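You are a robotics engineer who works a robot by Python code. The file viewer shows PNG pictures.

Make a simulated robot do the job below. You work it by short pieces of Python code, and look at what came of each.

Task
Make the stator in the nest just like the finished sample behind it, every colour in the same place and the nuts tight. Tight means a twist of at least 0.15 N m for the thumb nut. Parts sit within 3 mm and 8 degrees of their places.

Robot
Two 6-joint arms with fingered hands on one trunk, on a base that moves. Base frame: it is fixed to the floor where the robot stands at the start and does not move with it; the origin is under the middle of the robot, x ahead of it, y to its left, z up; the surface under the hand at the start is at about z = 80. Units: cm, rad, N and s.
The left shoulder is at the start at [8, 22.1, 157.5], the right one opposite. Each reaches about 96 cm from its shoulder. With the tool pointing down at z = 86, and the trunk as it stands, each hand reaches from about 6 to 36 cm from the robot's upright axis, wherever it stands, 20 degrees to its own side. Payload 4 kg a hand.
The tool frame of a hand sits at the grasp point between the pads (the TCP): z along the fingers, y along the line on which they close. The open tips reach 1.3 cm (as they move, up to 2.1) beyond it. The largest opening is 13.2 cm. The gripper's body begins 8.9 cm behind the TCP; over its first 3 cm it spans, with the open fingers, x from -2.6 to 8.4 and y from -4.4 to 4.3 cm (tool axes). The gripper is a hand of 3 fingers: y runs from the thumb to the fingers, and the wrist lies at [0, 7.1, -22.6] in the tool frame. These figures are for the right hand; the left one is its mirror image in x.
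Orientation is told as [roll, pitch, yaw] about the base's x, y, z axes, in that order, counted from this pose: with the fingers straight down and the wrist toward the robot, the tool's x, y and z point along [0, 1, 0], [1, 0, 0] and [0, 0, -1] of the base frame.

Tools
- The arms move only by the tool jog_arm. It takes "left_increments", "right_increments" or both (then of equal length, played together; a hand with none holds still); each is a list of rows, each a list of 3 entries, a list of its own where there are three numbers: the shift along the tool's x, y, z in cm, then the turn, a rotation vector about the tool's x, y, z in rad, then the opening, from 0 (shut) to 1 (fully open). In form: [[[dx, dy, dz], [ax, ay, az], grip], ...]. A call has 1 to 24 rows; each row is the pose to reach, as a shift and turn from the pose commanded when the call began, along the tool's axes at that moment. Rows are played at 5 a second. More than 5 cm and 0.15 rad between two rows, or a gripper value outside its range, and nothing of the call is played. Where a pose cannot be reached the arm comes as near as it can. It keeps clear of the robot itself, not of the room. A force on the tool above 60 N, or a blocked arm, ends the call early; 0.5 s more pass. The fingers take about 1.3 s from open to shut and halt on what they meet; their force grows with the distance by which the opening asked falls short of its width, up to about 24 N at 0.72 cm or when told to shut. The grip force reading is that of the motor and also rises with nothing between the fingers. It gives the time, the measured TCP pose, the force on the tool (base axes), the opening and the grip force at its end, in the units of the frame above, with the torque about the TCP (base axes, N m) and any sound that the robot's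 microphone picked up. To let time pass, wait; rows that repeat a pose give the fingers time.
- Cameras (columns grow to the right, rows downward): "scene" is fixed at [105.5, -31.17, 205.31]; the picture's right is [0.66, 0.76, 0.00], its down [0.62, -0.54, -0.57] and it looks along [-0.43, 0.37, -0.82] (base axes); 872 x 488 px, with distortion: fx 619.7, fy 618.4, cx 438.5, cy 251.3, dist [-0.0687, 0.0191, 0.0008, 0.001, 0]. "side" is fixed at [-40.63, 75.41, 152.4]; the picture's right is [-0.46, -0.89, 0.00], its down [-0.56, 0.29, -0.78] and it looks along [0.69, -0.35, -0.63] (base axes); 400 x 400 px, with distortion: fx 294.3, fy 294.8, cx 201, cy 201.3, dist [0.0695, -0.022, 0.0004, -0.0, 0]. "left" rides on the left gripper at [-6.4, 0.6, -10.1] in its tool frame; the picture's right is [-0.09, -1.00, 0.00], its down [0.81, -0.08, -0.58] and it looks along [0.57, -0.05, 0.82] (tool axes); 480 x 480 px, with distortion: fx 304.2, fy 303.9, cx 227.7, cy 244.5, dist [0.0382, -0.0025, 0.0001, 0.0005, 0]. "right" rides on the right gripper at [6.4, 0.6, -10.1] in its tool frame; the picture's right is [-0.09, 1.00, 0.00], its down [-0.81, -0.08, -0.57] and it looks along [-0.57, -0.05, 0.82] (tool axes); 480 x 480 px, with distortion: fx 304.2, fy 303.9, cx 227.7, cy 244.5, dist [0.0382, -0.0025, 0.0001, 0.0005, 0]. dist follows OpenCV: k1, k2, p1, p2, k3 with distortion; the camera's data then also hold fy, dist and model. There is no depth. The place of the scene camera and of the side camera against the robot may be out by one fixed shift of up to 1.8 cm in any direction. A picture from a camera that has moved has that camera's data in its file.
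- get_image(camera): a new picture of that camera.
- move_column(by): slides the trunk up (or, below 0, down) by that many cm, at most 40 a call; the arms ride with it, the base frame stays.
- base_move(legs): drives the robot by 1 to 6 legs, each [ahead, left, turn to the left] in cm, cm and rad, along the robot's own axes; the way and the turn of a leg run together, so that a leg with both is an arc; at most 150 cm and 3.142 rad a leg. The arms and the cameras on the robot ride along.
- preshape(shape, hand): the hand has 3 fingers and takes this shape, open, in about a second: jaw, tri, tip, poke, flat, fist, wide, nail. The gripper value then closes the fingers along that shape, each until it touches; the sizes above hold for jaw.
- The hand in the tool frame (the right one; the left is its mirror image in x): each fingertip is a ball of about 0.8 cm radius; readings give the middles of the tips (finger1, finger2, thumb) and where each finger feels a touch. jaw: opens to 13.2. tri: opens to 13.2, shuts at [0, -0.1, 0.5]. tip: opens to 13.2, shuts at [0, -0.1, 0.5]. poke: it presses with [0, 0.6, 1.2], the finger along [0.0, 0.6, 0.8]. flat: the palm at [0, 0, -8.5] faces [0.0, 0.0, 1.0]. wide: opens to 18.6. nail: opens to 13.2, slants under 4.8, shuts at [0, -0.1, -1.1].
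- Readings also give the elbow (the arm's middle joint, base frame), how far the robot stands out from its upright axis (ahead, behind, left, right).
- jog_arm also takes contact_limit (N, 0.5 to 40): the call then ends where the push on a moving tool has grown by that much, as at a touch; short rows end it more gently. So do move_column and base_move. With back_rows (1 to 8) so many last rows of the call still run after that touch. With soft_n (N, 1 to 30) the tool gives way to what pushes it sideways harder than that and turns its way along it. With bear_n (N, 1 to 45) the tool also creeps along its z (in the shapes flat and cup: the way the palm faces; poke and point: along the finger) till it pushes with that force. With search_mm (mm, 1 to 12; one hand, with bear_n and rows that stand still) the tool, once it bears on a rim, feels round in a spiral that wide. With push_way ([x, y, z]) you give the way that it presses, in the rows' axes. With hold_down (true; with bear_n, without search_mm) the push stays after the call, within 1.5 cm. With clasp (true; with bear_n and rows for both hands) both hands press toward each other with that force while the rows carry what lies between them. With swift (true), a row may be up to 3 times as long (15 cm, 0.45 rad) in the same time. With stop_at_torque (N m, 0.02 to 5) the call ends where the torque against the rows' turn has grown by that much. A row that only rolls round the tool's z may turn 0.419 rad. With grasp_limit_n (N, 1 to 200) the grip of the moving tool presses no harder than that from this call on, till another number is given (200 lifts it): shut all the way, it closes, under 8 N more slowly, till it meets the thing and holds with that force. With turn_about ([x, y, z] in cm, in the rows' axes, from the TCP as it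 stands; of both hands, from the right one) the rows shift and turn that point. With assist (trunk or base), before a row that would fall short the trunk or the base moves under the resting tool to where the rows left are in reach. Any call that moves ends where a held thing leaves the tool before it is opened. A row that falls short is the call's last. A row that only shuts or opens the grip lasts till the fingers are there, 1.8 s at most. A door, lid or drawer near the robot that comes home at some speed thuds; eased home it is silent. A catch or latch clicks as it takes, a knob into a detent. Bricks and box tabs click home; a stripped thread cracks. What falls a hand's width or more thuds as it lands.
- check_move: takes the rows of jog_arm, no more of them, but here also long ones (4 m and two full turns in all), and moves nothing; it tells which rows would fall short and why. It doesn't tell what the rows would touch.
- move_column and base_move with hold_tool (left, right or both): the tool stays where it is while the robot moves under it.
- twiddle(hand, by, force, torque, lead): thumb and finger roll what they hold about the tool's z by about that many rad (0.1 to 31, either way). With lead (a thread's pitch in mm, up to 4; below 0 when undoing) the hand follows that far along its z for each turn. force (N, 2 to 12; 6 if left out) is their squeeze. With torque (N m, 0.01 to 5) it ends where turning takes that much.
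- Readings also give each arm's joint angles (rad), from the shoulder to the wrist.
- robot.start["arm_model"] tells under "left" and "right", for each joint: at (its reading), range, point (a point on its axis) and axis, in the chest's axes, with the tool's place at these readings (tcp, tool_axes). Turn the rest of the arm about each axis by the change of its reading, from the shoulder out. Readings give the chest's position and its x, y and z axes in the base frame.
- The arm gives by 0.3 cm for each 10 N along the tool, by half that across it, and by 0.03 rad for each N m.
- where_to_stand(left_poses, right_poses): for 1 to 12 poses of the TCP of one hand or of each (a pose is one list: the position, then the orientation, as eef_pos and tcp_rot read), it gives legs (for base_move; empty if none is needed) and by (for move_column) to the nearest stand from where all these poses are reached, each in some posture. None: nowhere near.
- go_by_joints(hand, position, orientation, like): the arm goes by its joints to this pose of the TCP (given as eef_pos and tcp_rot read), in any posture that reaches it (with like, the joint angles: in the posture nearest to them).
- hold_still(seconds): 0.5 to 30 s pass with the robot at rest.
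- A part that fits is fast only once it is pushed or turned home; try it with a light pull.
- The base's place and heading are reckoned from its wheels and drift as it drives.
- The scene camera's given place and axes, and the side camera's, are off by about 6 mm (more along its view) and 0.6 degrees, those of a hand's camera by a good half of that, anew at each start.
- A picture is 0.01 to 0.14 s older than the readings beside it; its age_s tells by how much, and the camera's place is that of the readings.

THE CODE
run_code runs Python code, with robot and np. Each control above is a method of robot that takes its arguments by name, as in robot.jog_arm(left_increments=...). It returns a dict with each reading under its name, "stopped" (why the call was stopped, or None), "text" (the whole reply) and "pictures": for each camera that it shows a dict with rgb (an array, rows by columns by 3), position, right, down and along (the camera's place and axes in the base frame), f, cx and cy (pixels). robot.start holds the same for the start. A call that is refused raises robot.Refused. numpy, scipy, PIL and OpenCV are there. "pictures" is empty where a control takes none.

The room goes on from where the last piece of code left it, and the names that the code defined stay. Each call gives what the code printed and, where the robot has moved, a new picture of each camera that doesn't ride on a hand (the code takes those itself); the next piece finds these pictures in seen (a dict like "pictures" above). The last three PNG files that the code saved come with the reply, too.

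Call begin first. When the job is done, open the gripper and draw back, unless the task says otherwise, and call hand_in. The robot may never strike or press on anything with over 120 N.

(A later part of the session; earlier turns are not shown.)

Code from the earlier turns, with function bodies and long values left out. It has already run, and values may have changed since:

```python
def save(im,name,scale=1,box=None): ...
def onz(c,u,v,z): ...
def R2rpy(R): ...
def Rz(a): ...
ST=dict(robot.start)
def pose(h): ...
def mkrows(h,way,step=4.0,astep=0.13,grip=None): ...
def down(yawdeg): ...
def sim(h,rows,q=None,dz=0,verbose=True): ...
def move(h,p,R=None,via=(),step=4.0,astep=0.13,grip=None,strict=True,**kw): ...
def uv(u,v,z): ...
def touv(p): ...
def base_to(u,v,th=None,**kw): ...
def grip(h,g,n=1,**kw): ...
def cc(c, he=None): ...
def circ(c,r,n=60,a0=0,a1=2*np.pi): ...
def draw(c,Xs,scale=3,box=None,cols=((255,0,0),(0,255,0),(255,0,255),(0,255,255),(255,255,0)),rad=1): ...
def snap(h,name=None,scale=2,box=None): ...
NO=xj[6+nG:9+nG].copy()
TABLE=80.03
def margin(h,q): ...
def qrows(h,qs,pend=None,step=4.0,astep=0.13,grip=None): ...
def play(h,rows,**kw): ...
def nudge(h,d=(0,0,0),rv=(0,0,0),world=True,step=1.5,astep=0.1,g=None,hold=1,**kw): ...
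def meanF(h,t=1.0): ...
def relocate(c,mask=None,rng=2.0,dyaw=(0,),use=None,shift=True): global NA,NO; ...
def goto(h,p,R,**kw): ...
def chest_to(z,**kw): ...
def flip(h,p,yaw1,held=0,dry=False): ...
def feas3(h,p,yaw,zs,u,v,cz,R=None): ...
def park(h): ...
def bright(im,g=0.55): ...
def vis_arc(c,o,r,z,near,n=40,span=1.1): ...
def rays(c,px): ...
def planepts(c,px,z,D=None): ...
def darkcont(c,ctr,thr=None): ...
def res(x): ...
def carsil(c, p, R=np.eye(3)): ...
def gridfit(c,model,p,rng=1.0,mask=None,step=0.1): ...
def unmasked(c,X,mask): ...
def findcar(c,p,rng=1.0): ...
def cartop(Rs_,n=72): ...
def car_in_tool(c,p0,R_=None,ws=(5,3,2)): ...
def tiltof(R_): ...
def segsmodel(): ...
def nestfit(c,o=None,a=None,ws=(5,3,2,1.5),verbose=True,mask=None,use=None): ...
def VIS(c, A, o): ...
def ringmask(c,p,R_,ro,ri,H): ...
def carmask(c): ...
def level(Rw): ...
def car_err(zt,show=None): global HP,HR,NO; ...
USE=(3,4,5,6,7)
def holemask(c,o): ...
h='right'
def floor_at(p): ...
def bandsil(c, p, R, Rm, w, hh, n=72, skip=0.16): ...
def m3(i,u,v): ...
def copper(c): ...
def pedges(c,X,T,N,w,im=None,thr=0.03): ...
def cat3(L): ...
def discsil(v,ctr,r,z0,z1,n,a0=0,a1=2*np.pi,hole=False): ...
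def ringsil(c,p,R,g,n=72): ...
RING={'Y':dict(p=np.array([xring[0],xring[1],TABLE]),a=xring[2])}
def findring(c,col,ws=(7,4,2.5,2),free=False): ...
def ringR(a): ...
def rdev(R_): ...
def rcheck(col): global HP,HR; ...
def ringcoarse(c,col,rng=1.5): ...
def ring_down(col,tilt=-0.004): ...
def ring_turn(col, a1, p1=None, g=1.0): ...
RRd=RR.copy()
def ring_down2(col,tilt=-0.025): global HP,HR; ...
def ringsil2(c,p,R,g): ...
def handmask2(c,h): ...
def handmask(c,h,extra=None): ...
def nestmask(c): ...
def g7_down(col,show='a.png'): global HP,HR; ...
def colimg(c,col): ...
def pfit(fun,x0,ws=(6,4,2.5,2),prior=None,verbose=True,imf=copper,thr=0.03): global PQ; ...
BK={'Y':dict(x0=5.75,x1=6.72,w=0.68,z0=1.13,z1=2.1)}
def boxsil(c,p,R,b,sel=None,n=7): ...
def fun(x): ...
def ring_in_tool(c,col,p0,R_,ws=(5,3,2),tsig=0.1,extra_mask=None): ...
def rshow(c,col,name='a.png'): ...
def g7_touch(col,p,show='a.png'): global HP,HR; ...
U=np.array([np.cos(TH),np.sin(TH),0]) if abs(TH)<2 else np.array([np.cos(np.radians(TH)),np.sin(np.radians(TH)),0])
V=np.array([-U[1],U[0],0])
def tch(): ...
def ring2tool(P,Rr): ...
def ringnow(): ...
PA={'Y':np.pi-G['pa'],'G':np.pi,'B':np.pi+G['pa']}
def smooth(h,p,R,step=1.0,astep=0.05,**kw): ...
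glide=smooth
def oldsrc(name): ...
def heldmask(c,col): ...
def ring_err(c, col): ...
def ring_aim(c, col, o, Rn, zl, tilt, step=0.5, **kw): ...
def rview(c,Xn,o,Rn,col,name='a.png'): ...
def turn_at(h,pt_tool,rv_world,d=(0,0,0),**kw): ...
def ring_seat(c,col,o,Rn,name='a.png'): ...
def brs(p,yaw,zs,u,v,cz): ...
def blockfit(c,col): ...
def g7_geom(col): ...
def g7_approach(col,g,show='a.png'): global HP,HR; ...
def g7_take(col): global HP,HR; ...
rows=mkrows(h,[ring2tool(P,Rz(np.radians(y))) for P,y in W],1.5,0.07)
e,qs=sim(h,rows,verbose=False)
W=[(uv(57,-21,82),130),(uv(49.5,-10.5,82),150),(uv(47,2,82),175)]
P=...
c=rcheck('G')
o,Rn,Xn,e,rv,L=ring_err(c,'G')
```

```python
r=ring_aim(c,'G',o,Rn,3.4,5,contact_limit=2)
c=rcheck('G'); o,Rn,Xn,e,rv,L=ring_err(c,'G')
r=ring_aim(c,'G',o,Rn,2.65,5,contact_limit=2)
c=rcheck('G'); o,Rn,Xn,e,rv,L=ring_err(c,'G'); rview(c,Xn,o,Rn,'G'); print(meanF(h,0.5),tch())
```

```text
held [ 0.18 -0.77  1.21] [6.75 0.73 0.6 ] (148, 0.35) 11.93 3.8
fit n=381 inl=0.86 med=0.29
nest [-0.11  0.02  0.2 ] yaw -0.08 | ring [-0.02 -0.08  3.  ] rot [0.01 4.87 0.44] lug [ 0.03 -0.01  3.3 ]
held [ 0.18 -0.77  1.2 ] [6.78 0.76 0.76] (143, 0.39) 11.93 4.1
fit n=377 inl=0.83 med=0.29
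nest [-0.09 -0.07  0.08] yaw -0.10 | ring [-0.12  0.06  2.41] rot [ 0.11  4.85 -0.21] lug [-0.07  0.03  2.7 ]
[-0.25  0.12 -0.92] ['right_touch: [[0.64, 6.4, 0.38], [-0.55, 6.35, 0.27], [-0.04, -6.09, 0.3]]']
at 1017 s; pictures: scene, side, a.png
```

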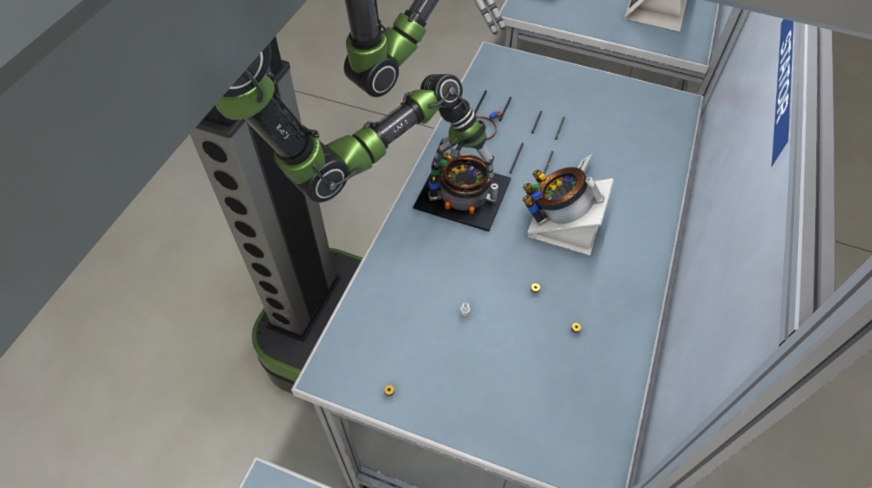

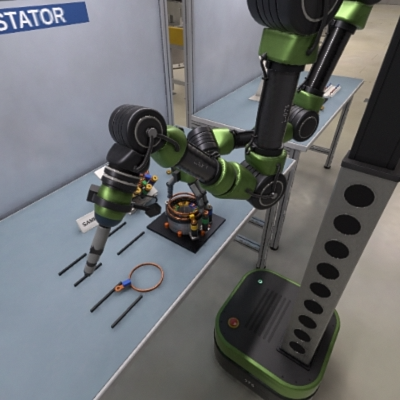

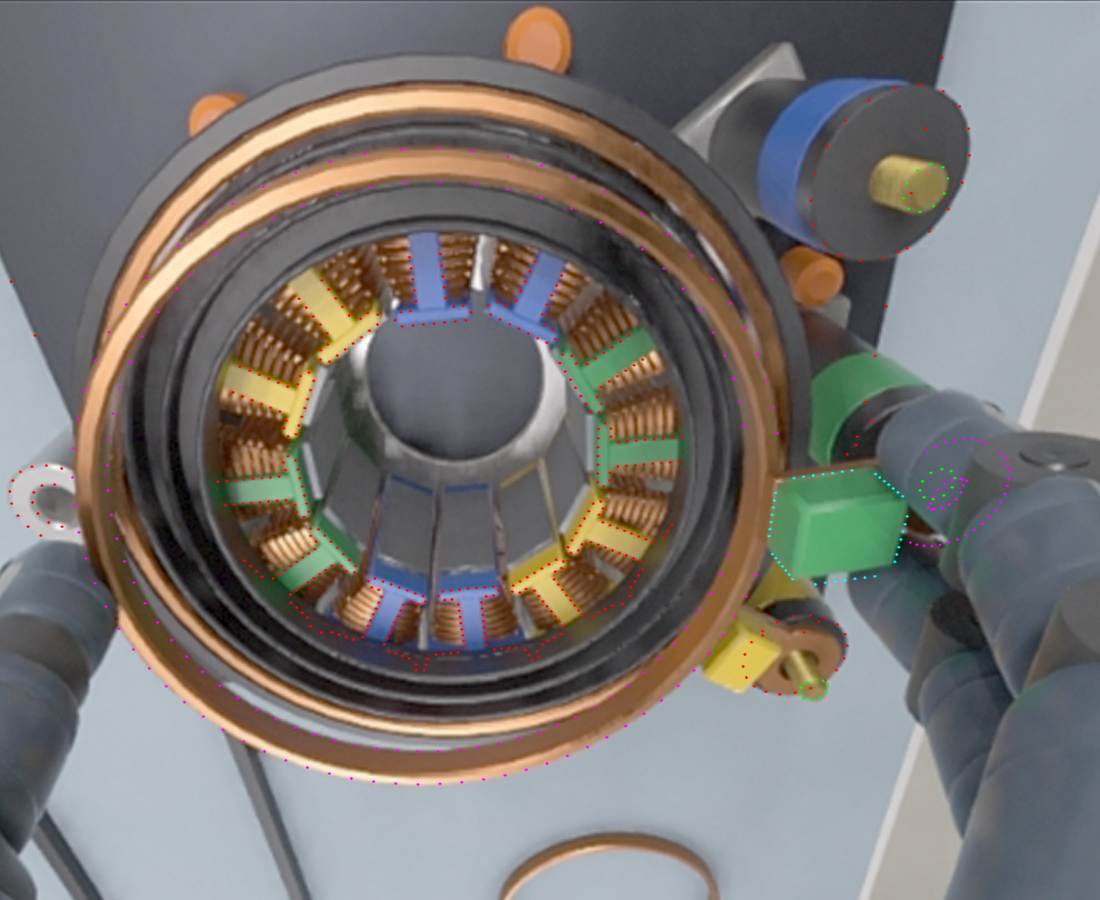

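```python
Rp=Rn@Rz(PA['G'])
nudge(h,Rp@[0.07,0,-0.1])
c=rcheck('G'); o,Rn,Xn,e,rv,L=ring_err(c,'G')
r=nudge(h,[0,0,-1.05],step=0.05,contact_limit=1.2); print(meanF(h,0.5),tch())
c=rcheck('G'); o,Rn,Xn,e,rv,L=ring_err(c,'G'); rview(c,Xn,o,Rn,'G')
```

```text
held [ 0.19 -0.75  1.21] [7.09 0.67 0.8 ] (142, 0.43) 11.93 3.7
fit n=386 inl=0.80 med=0.32
nest [-0.17 -0.08  0.1 ] yaw 0.01 | ring [0.03 0.05 2.28] rot [ 0.02  5.18 -0.22] lug [0.09 0.02 2.53]
STOP: stopped in row 5 (right hand): the force on the tool changed by as much as was asked; the commanded pose now lies on the row's line, as far along as the tool got
[-0.12  0.18 -0.79] ['right_touch: [[0.69, 6.44, 0.27], [-0.53, 6.47, 0.28], [0.0, -6.12, 0.33]]']
held [ 0.16 -0.76  1.21] [6.72 0.06 0.64] (145, 0.4) 11.92 4.2
fit n=378 inl=0.82 med=0.30
nest [-0.09 -0.14  0.05] yaw 0.11 | ring [-0.03  0.03  2.21] rot [-0.61  4.84 -0.09] lug [0.02 0.02 2.51]
at 1020 s; pictures: scene, side, a.png
```

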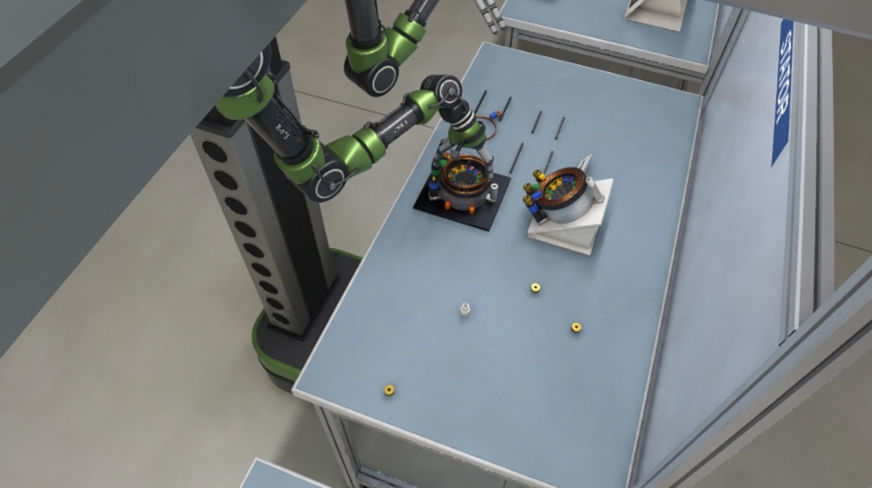

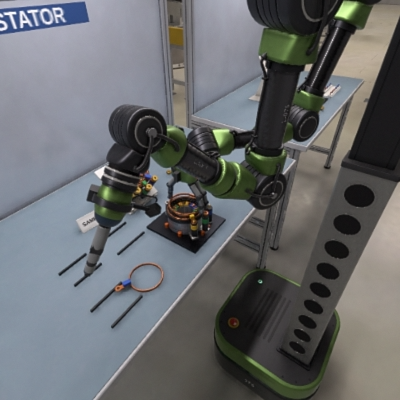

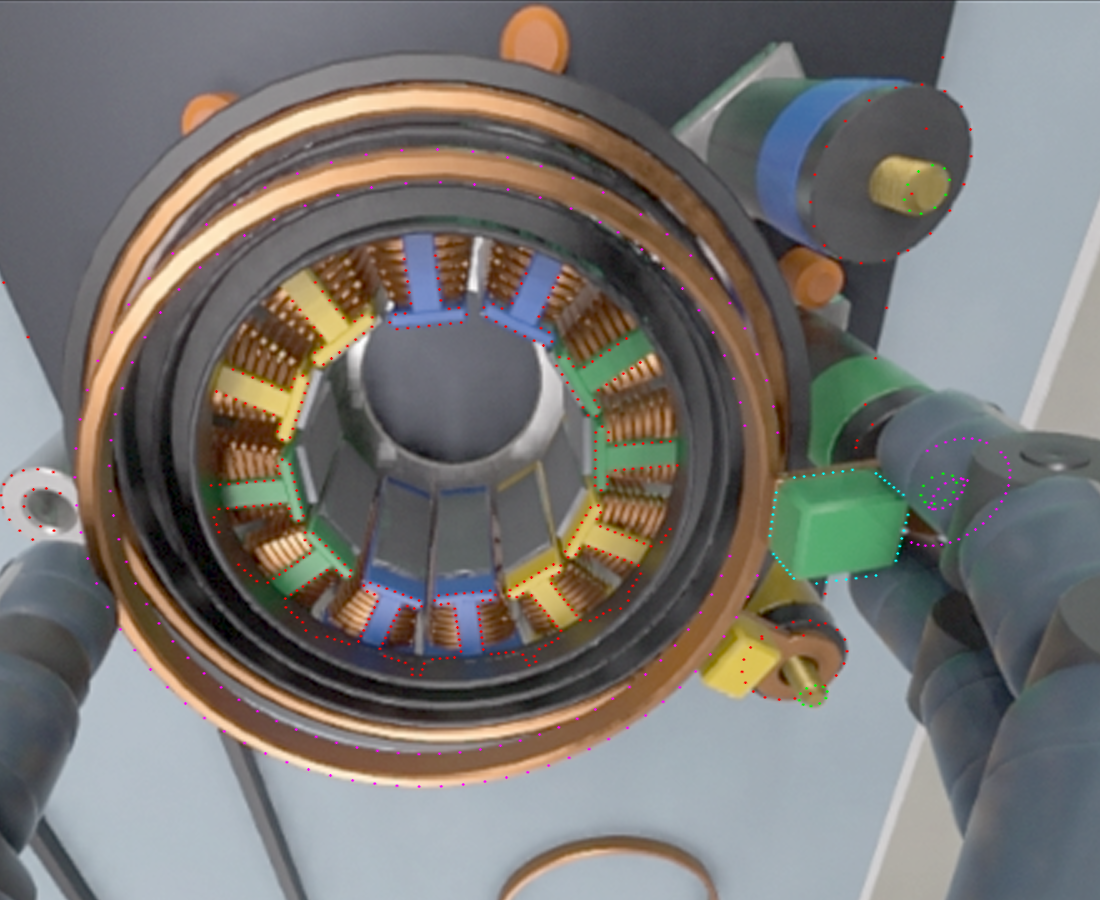

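```python
r=nudge(h,[0,0,-0.6],step=0.04,contact_limit=1.5); print(meanF(h,0.5),tch())
c=rcheck('G'); o,Rn,Xn,e,rv,L=ring_err(c,'G'); rview(c,Xn,o,Rn,'G')
```

```text
STOP: stopped in row 6 (right hand): the force on the tool changed by as much as was asked; the commanded pose now lies on the row's line, as far along as the tool got
[0.09 1.   0.28] ['right_touch: [[0.66, 6.35, 0.17], [-0.64, 6.63, 0.57], [0.13, -6.09, 0.41]]']
held [ 0.19 -0.75  1.2 ] [ 6.89 -1.74  1.43] (142, 0.4) 11.92 3.9
fit n=383 inl=0.82 med=0.30
nest [-0.15  0.04  0.15] yaw -0.03 | ring [0.03 0.09 2.16] rot [-2.41  4.8  -1.03] lug [ 0.09 -0.03  2.47]
at 1022 s; pictures: scene, side, a.png
```

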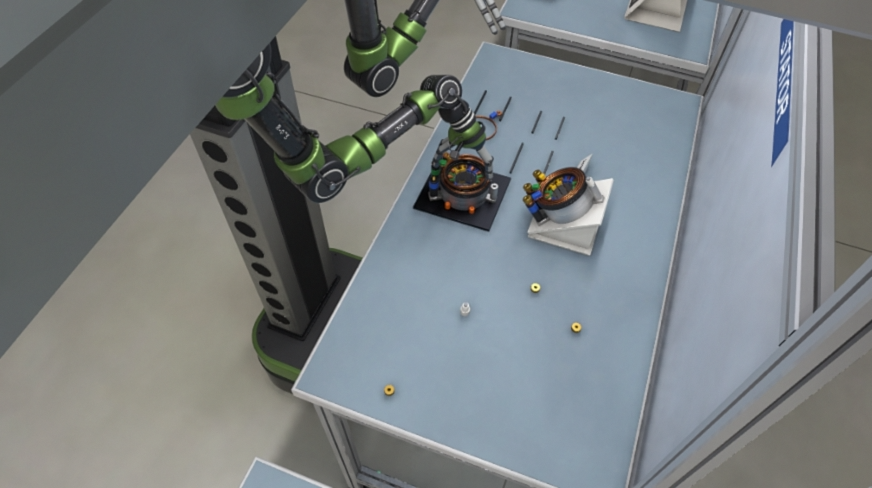

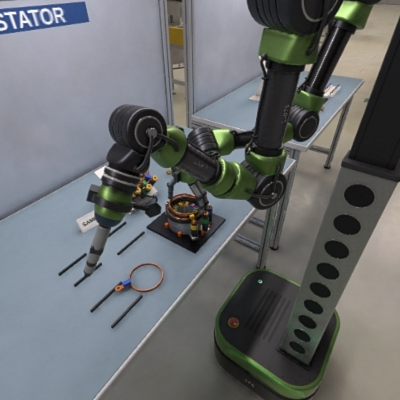

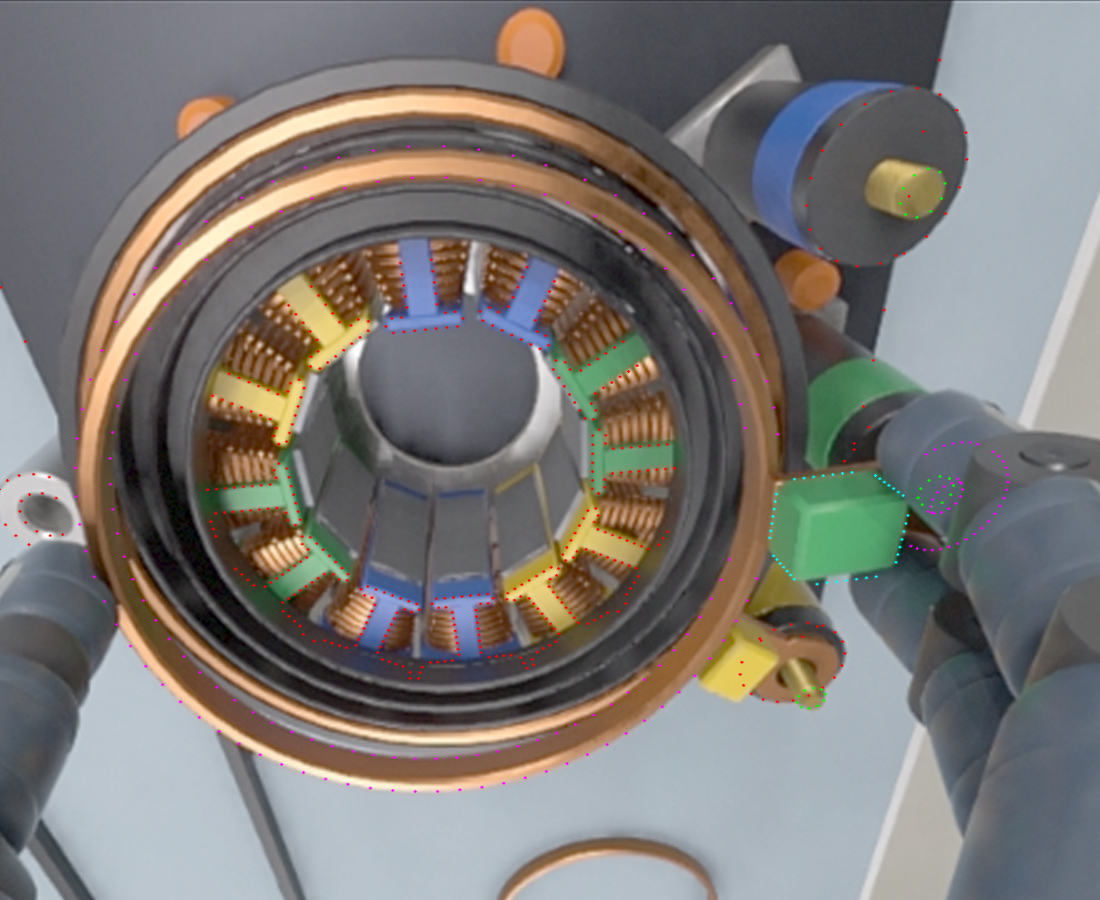

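```python
F=meanF(h,1.0); print(Rp.T@F)
nudge(h,Rp@[-0.06,-0.09,0.03]); print(Rp.T@meanF(h,0.6),tch())
r=nudge(h,[0,0,-0.6],step=0.04,contact_limit=1.5); print(Rp.T@meanF(h,0.6),tch())
c=rcheck('G'); o,Rn,Xn,e,rv,L=ring_err(c,'G'); rview(c,Xn,o,Rn,'G')
```

```text
[-0.2  -1.    0.25]
[-0.    0.08 -0.68] ['right_touch: [[0.66, 6.39, 0.26], [-0.61, 6.37, 0.29], [0.15, -6.09, 0.41]]']
[-0.22 -0.22 -0.75] ['right_touch: [[0.71, 6.44, 0.16], [-0.61, 6.41, 0.34], [0.17, -6.2, 0.36]]']
held [ 0.15 -0.75  1.19] [ 6.84 -0.53  0.59] (139, 0.53) 11.94 3.5
fit n=376 inl=0.82 med=0.29
nest [-0.13 -0.09  0.13] yaw -0.00 | ring [-0.09 -0.03  1.61] rot [-1.22  4.93 -0.08] lug [-0.03 -0.03  1.89]
at 1028 s; pictures: scene, side, a.png
```

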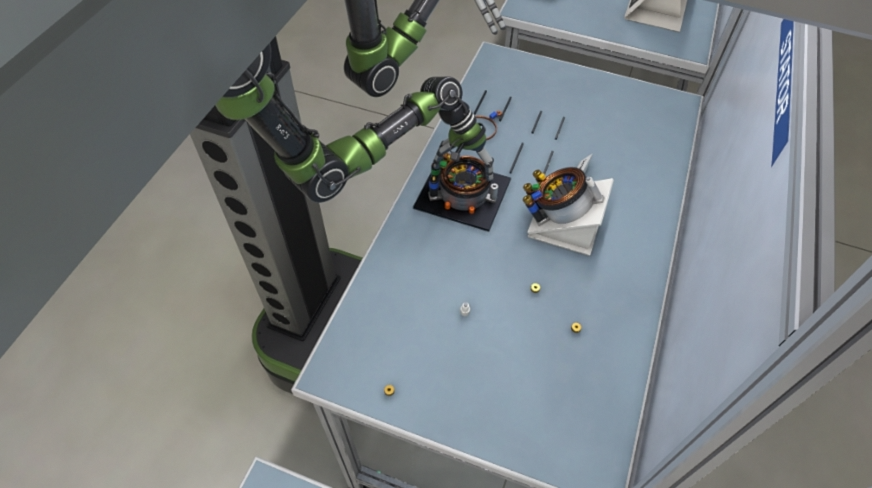

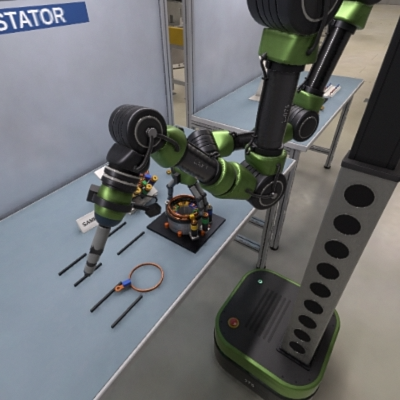

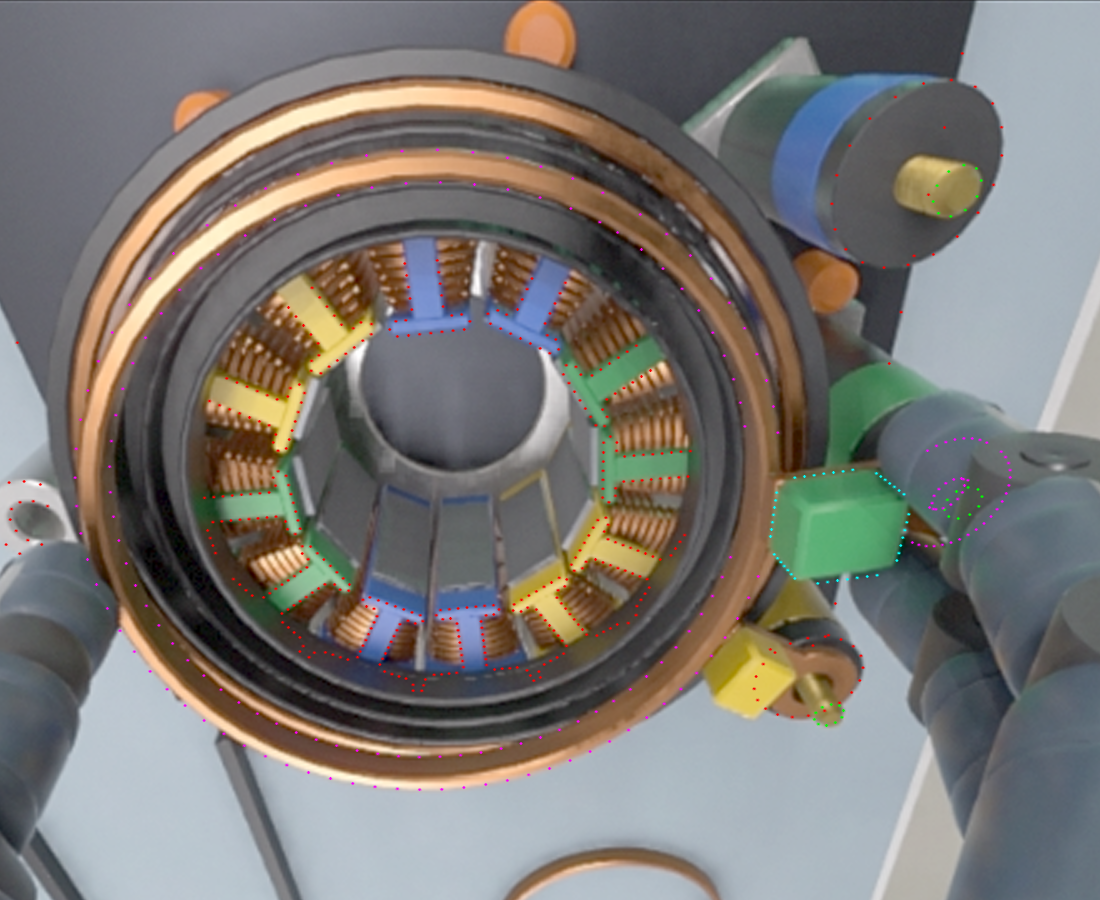

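```python
r=nudge(h,Rp@[0.02,0,-0.55],step=0.04,contact_limit=1.5); print(Rp.T@meanF(h,0.6),tch())
c=rcheck('G'); o,Rn,Xn,e,rv,L=ring_err(c,'G'); rview(c,Xn,o,Rn,'G')
```

```text
STOP: stopped in row 12 (right hand): the force on the tool changed by as much as was asked; the commanded pose now lies on the row's line, as far along as the tool got
[-0.1   0.53 -0.6 ] ['right_touch: [[0.75, 6.37, 0.3], [-0.62, 6.39, 0.34], [0.1, -6.06, 0.38]]']
held [ 0.21 -0.73  1.19] [7.17 2.14 0.75] (151, 0.5) 11.94 4.1
fit n=381 inl=0.81 med=0.37
nest [-0.08 -0.11  0.25] yaw 0.07 | ring [-0.01 -0.08  1.23] rot [ 1.4   5.31 -0.17] lug [ 0.04 -0.12  1.46]
at 1032 s; pictures: scene, side, a.png
```

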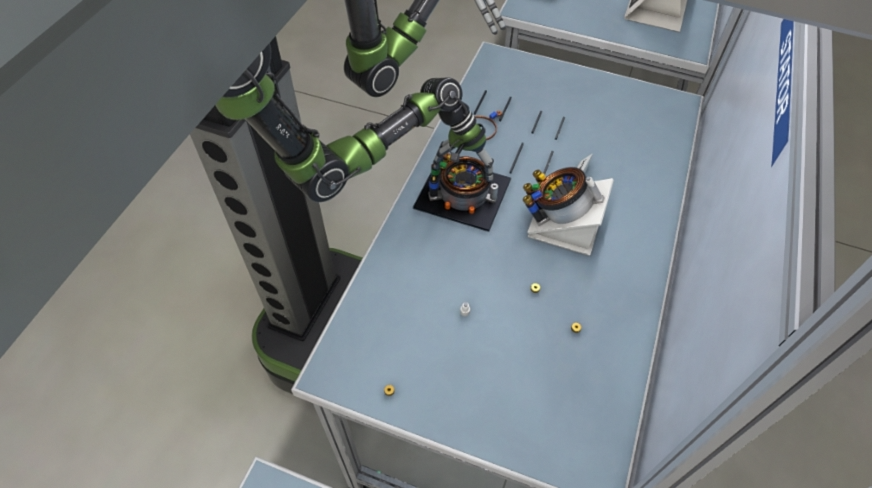

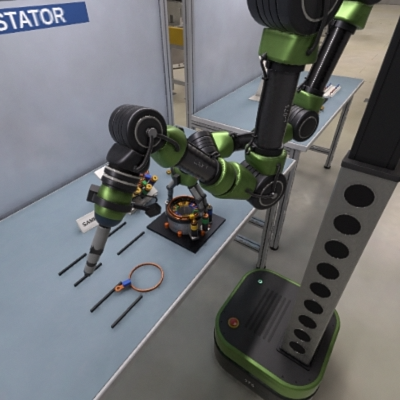

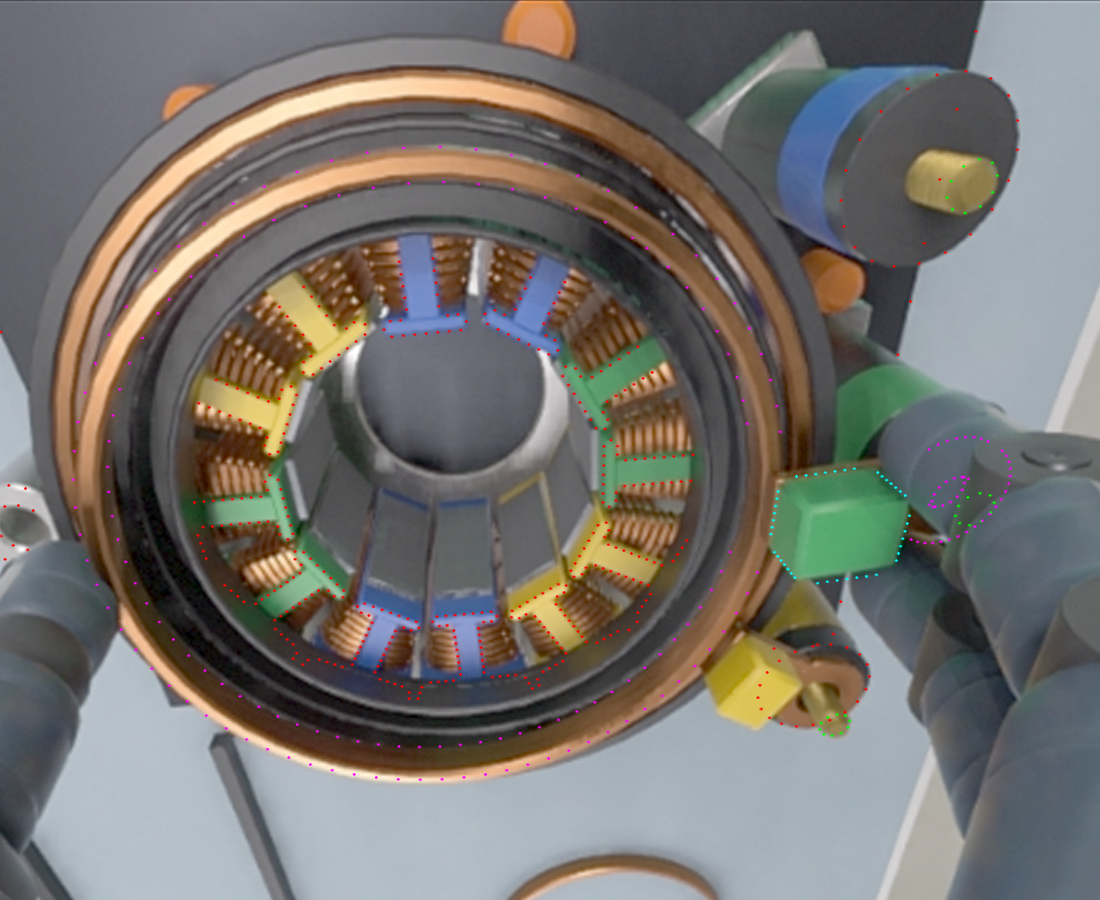

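```python
nudge(h,Rp@[0,0.06,0.0]); print(Rp.T@meanF(h,0.6),tch())
grip(h,0.98,2); print(Rp.T@meanF(h,0.6),tch())
nudge(h,[0,0,1.5],step=0.2); print(meanF(h,0.5),tch()); nudge(h,[0,0,4],step=1)
c=cc(snap(h)); o,Rn,Xn=nestfit(c,mask=handmask(c,h)); print(o-NO)
Xs=ring_seat(c,'G',o,Rn)+ring_seat(c,'Y',o,Rn)
d=dict(c); d['rgb']=bright(c['rgb']); save(draw(d,Xs+[circ([0,0,1.1],r_,90)[0]@Rn.T+o for r_ in (5.43,)],3,(60,10,410,280),rad=.8),'a.png'); save(c['rgb'],'b.png',2)
```

```text
[-0.37 -0.66 -0.88] ['right_touch: [[0.71, 6.45, 0.17], [-0.52, 6.4, 0.28], [0.13, -6.11, 0.41]]']
[-0.04  0.19  0.21] []
[-0.11  0.14 -0.17] []
fit n=425 inl=0.87 med=0.23
[-0.08 -0.14  0.09]
G seat: lug side dz 0.06 yaw 0.28 (69, 0.49)
Y seat: lug side dz 0.01 yaw 0.08 (67, 0.48)
at 1039 s; pictures: scene, side, a.png, b.png
```

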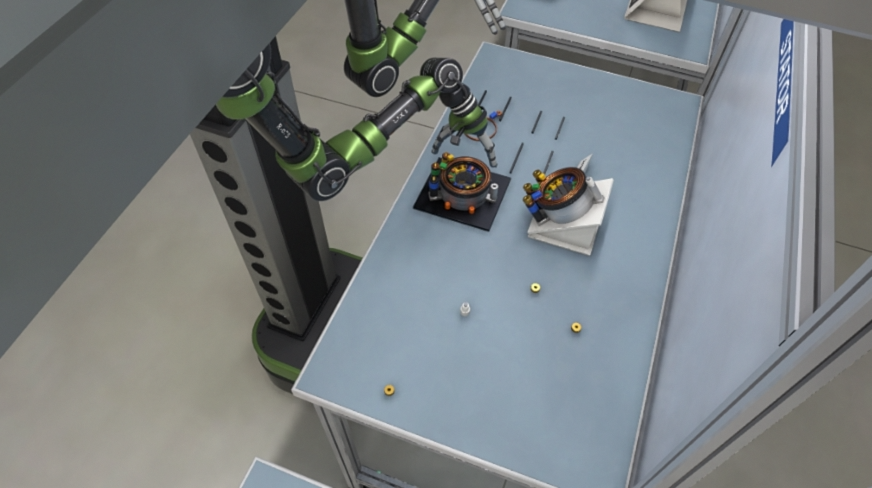

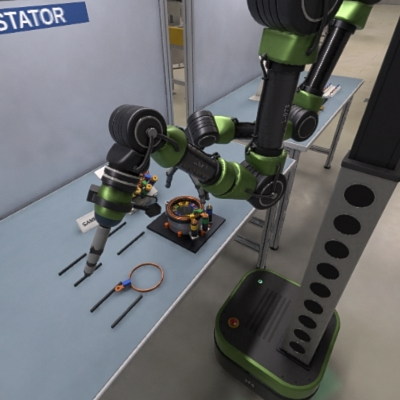

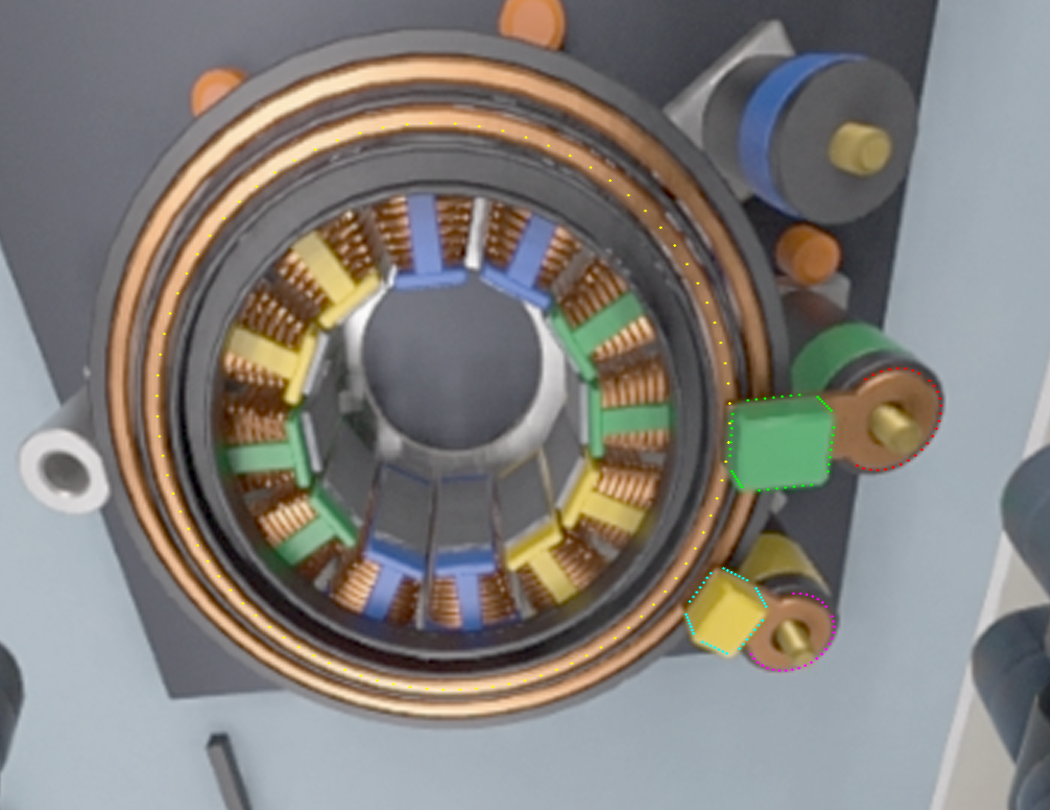

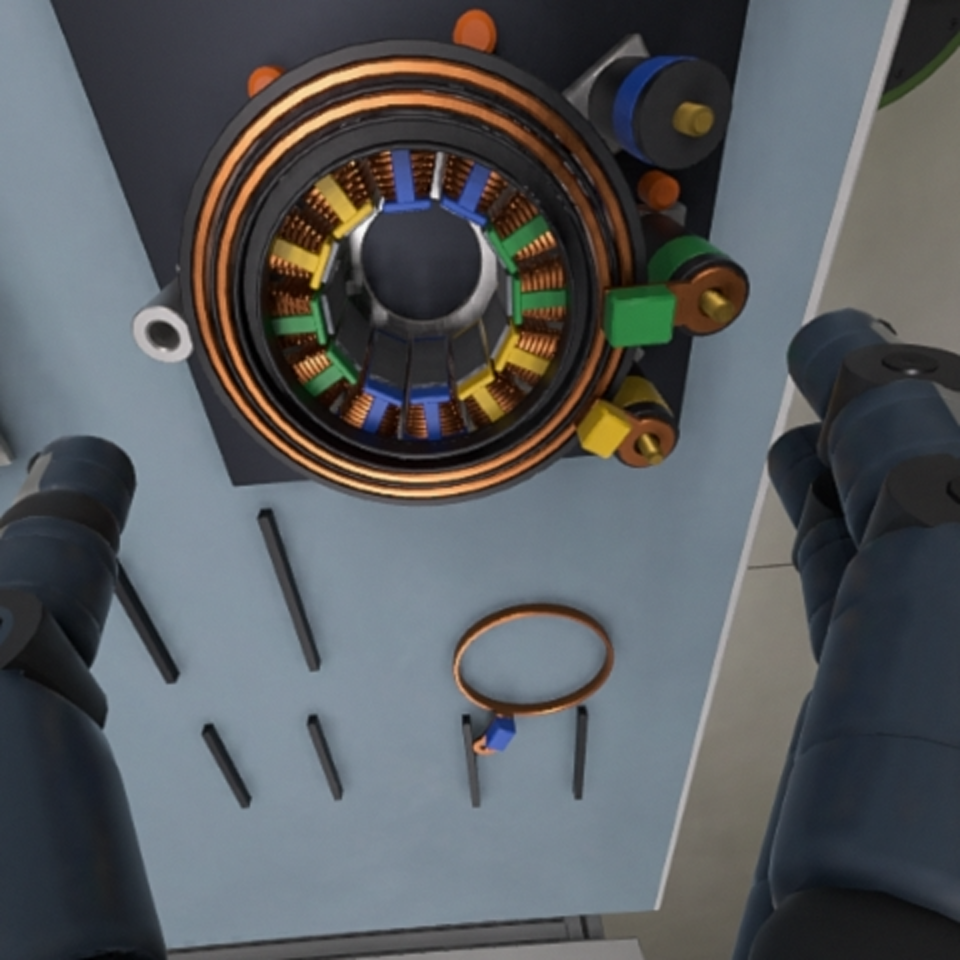

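```python
for n,(x,y,z) in dict(ring=(534,659,.4),lug=(486,745,1.1),r1a=(466,716,.5),r1b=(476,804,.5),r2a=(583,707,.5),r2b=(578,796,.5),r3a=(266,512,.5),r3b=(314,666,.5),e1=(750,560,0),e2=(657,908,0)).items(): print(n,touv(onz(c,x/2,y/2,TABLE+z)))
RING['B']=dict(p=np.r_[onz(c,267,329,TABLE+.4)[:2],TABLE],a=np.radians(90)); ringcoarse(c,'B',2); X=findring(c,'B',free=True); print(touv(RING['B']['p']))
def brp(p,yaw,zs,u,v,cz): return feas3(h,p,yaw,zs,u,v,cz).get(1,(-1,-1))
for u in (2,6,10):
  for v in (36,42,48):
    for cz in (150,157):
        print(u,v,cz,brp(RING['B']['p'],0,(81,90),u,v,cz),brp(uv(37,48,0),-78,(81,),u,v,cz),brp(uv(37,48,0),12,(81,88),u,v,cz),brp(NO,-118,(89,94),u,v,cz))
```

```text
ring [44.01 50.87 80.43]
lug [47.25 58.82 81.13]
r1a [48.5  56.25 80.53]
r1b [48.18 67.73 80.53]
r2a [40.62 56.   80.53]
r2b [40.23 67.41 80.53]
r3a [57.84 38.04 80.53]
r3b [57.65 50.11 80.53]
e1 [32.03 43.83 80.03]
e2 [30.9  90.29 80.03]
coarse [14.91 65.82 80.03] 0.22 93 0.09
ring B [14.8  66.   80.03] 95.1 (175, 0.19) [4.84]
[44.15 51.25 80.03]
2 36 150 (0.23, 15.5) (0.46, 15.5) (0.11, 15.5) (0.22, 15.1)
2 36 157 (-1, -1) (0.54, 15.5) (0.22, 15.5) (0.28, 15.1)
2 42 150 (0.12, 15.5) (0.35, 15.5) (0.03, 15.5) (0.33, 15.1)
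2 42 157 (-1, -1) (0.42, 15.5) (0.21, 15.5) (0.33, 15.1)
2 48 150 (0.03, 15.5) (0.25, 15.5) (-1, -1) (0.33, 15.1)
2 48 157 (0.21, 15.5) (0.32, 15.5) (0.13, 15.5) (0.33, 15.1)
6 36 150 (0.22, 15.5) (0.39, 15.5) (0.13, 11.9) (0.19, 15.1)
6 36 157 (-1, -1) (0.47, 15.5) (0.31, 15.5) (0.24, 15.1)
6 42 150 (0.12, 14.3) (0.27, 15.5) (0.05, 15.5) (0.22, 15.1)
6 42 157 (0.3, 15.5) (0.34, 15.5) (0.22, 15.5) (0.23, 15.1)
6 48 150 (0.03, 15.5) (0.17, 15.5) (-1, -1) (0.22, 15.1)
6 48 157 (0.21, 15.5) (0.24, 15.5) (0.14, 15.5) (0.23, 15.1)
10 36 150 (0.23, 12.5) (0.26, 15.5) (0.16, 11.5) (0.15, 15.1)
10 36 157 (0.17, 15.5) (0.37, 15.5) (0.33, 15.2) (0.15, 15.1)
10 42 150 (0.14, 13.6) (0.2, 15.5) (0.08, 15.5) (0.12, 15.1)
10 42 157 (0.31, 15.5) (0.27, 15.5) (0.25, 15.5) (0.12, 15.1)
10 48 150 (0.05, 15.5) (0.09, 15.5) (0.0, 15.5) (0.12, 15.1)
10 48 157 (0.22, 15.5) (0.16, 15.5) (0.18, 15.5) (0.12, 15.1)
at 1039 s; pictures: none, as the robot has not moved
```

```python
chest_to(157)
q=np.array(ST['left_joint angles']); q[0]=0.8; play('left',qrows('left',[q]))
p,R=pose(h); move(h,[p[0],p[1],103],down(195))
base_to(6,42); print('left',touv(pose('left')[0]),'right',touv(pose(h)[0]))
flip(h,uv(48,48,101),5,dry=True)
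```

```text
chest z 157.0 None
base uv [ 6.26 41.2 ] hd 29.5 None
left [ 41.59  90.92 118.43] right [ 40.06  62.35 102.98]
flip rows 30 tilt 38 err 0.00 clear 14.7 q1 min -0.02
at 1047 s; pictures: scene, side
```

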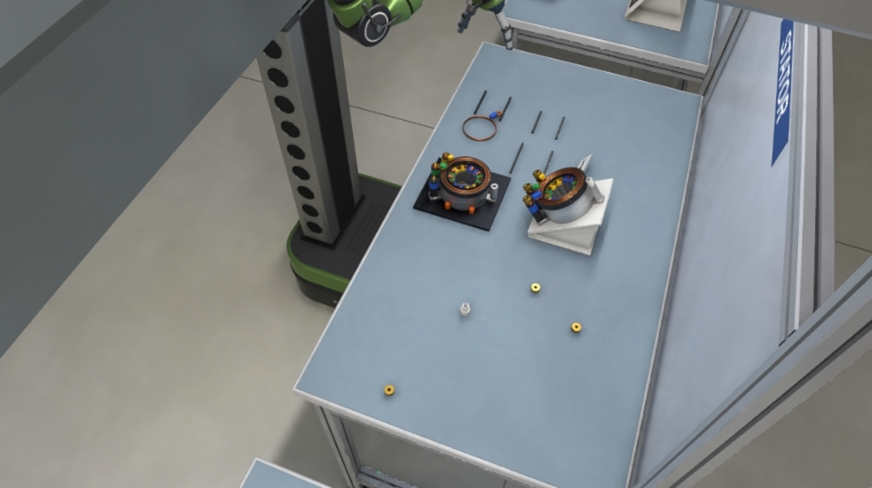

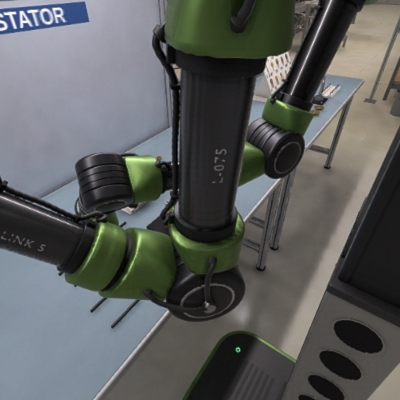

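```python
flip(h,uv(48,48,101),5)
goto(h,RING['B']['p']+Rz(np.radians(95))@[2.5,0,0]+[0,0,12],down(5),br=1)
c=cc(snap(h)); ringcoarse(c,'B',2); X=findring(c,'B',free=True); print(touv(RING['B']['p'])); save(draw(c,X,2,rad=.8),'a.png')
```

```text
flip rows 30 tilt 38 err 0.00 clear 14.7 q1 min -0.02
coarse [14.8  65.6  80.03] 0.22 95 0.25
ring B [14.86 65.57 80.03] 95.8 (188, 0.27) [4.86]
[43.99 50.85 80.03]
at 1056 s; pictures: scene, side, a.png
```

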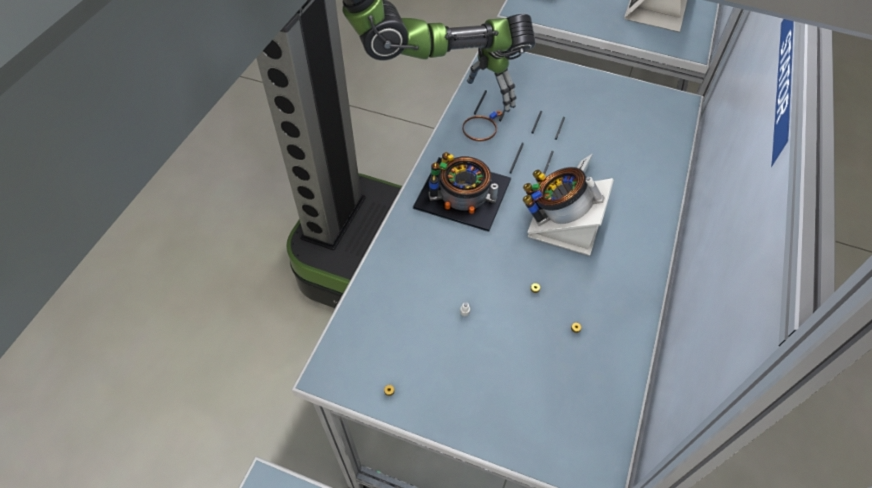

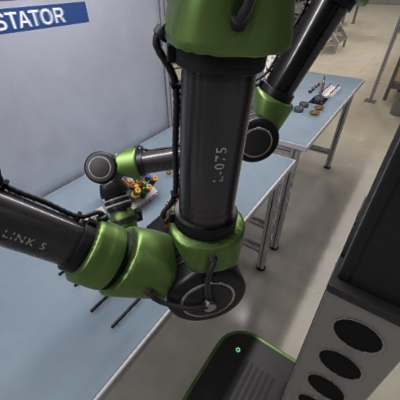

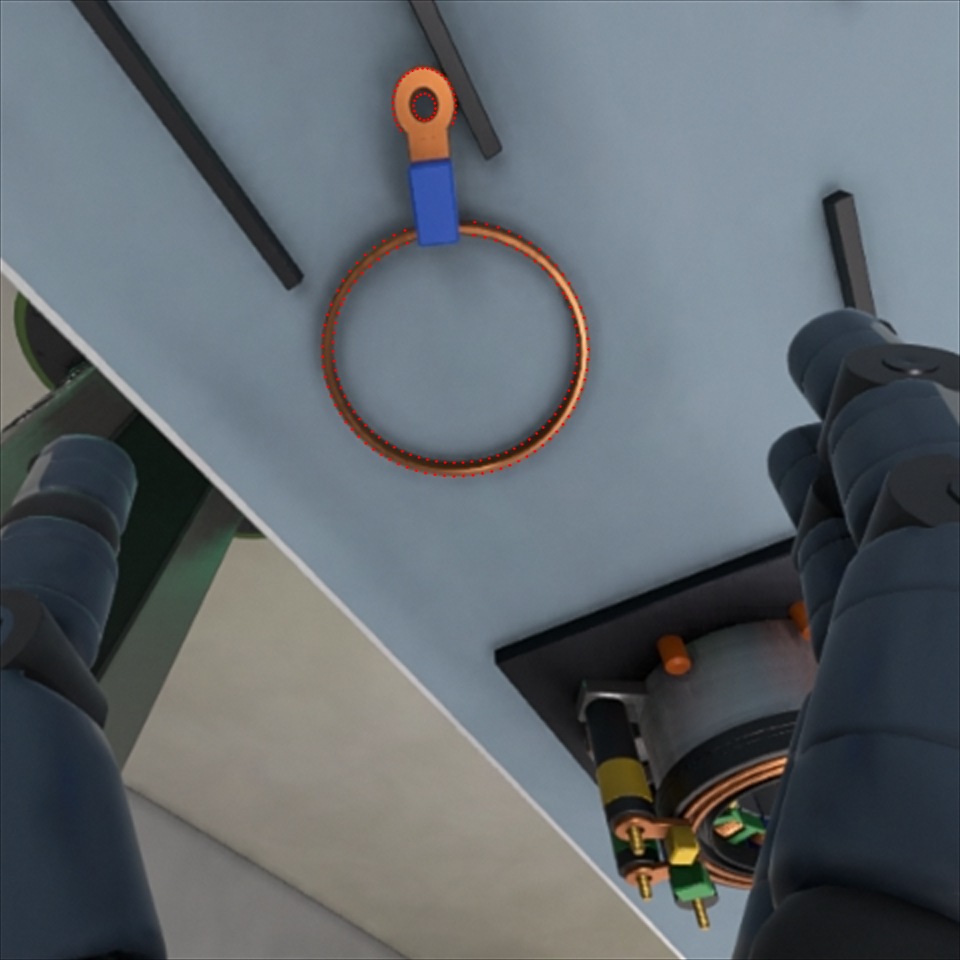

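```python
X,x=blockfit(c,'B')
g=c['rgb'].astype(float).sum(2); pts=[]
for y in (140,160,180,200,290,320,350):
    x0=int(np.interp(y,[130,480],[0,342])); row=g[y,max(x0-8,0):x0+9]; d=np.diff(row); k=int(np.argmax(d)); w=np.clip(d[max(k-1,0):k+2],0,None); xs=max(x0-8,0)+np.arange(max(k-1,0),k+2)+.5
    pts.append(touv(onz(c,(w*xs[:len(w)]).sum()/w.sum(),y,TABLE)))
print(np.array(pts))
d=dict(c); d['rgb']=bright(c['rgb']); save(draw(d,X,8,(180,20,260,140),rad=2),'a.png')
```

```text
pfit n=42 med=0.18
[4.72 6.91 0.67 0.  ]
[[31.51 60.9  80.03]
 [31.49 59.28 80.03]
 [31.55 57.48 80.03]
 [31.6  55.51 80.03]
 [32.06 43.95 80.03]
 [32.2  38.83 80.03]
 [32.43 32.77 80.03]]
at 1056 s; pictures: a.png
```

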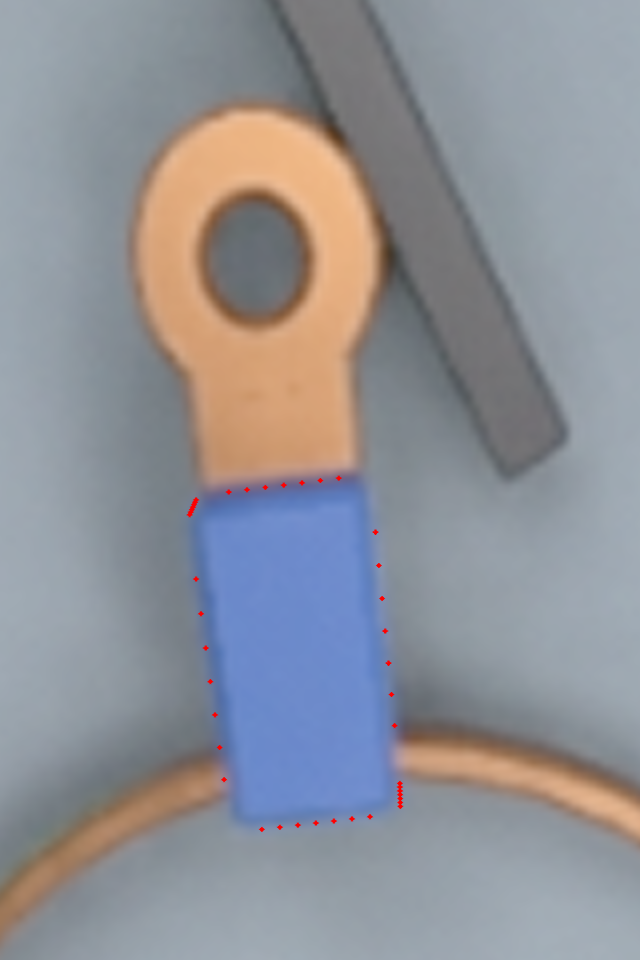

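```python
BK['B'].update(x0=4.74,w=0.63)
RR=Rz(np.pi)@RRd; s=RING['B']; print(np.degrees(R2rpy(ringR(s['a']))))
grip(h,0.9,1); move(h,s['p']+[0,0,6],ringR(s['a']))
ring_down('B'); nudge(h,[0,0,0.1]); grip(h,0.0,1,grasp_limit_n=4); print('w',ST[h+'_grip_width'],tch())
d1=-3.5*U-1.5*V; nudge(h,d1+[0,0,0.05],step=0.7); s['p']=s['p']+d1
p1=uv(31.95+5.0-1.15,47.5,TABLE); da=np.radians(15)-s['a']; d=p1-s['p']
nudge(h,d+[0,0,0.05],[0,0,da],astep=0.08); print(ST[h+'_grip_width'],tch())
grip(h,0.9,2); nudge(h,[0,0,6],step=1); s['p']=p1; s['a']+=da
c=cc(snap(h)); ringcoarse(c,'B'); X=findring(c,'B'); save(draw(c,X,2,rad=.8),'a.png'); print(touv(s['p']))
```

```text
[0.   0.   5.78]
ring in tool [0.05 0.09 1.54] [-0.14  0.76  0.13]
[ 0.18 -0.24  0.93] ['right_touch: [-, -, [0.01, -6.89, 1.35]]']
w 9.46 ['right_touch: [[1.15, 5.18, 1.0], [-1.09, 4.82, 0.67], [-0.19, -4.96, 0.59]]']
Traceback (most recent call last):
  File "code151", line 7, in <module>
    nudge(h,d+[0,0,0.05],[0,0,da],astep=0.08); print(ST[h+'_grip_width'],tch())
    ~~~~~^^^^^^^^^^^^^^^^^^^^^^^^^^^^^^^^^^^^
  File "code33", line 8, in nudge
    if n>24-hold: raise Guard('too many rows')
                  ^^^^^^^^^^^^^^^^^^^^^^^^^^^^
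Guard: too many rows
at 1070 s; pictures: scene, side
```

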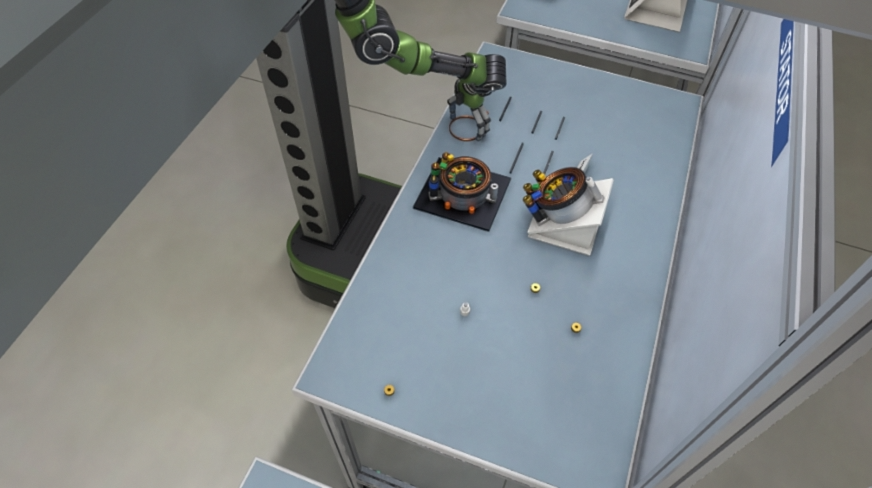

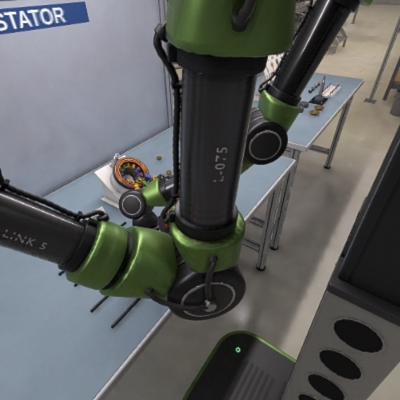

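```python
print(np.degrees(s['a']),touv(s['p']),np.degrees(R2rpy(pose(h)[1])),touv(pose(h)[0]),ST[h+'_grip_width'],tch())
c=cc(snap(h,'a.png'))
```

```text
-4584.304985557733 [40.44 49.43 80.03] [-0.29 -0.06  5.79] [40.55 49.49 81.46] 9.19 ['right_touch: [[0.97, 4.82, 0.72], [-1.01, 4.97, 0.67], [-0.12, -4.94, 0.64]]']
at 1070 s; pictures: a.png
```

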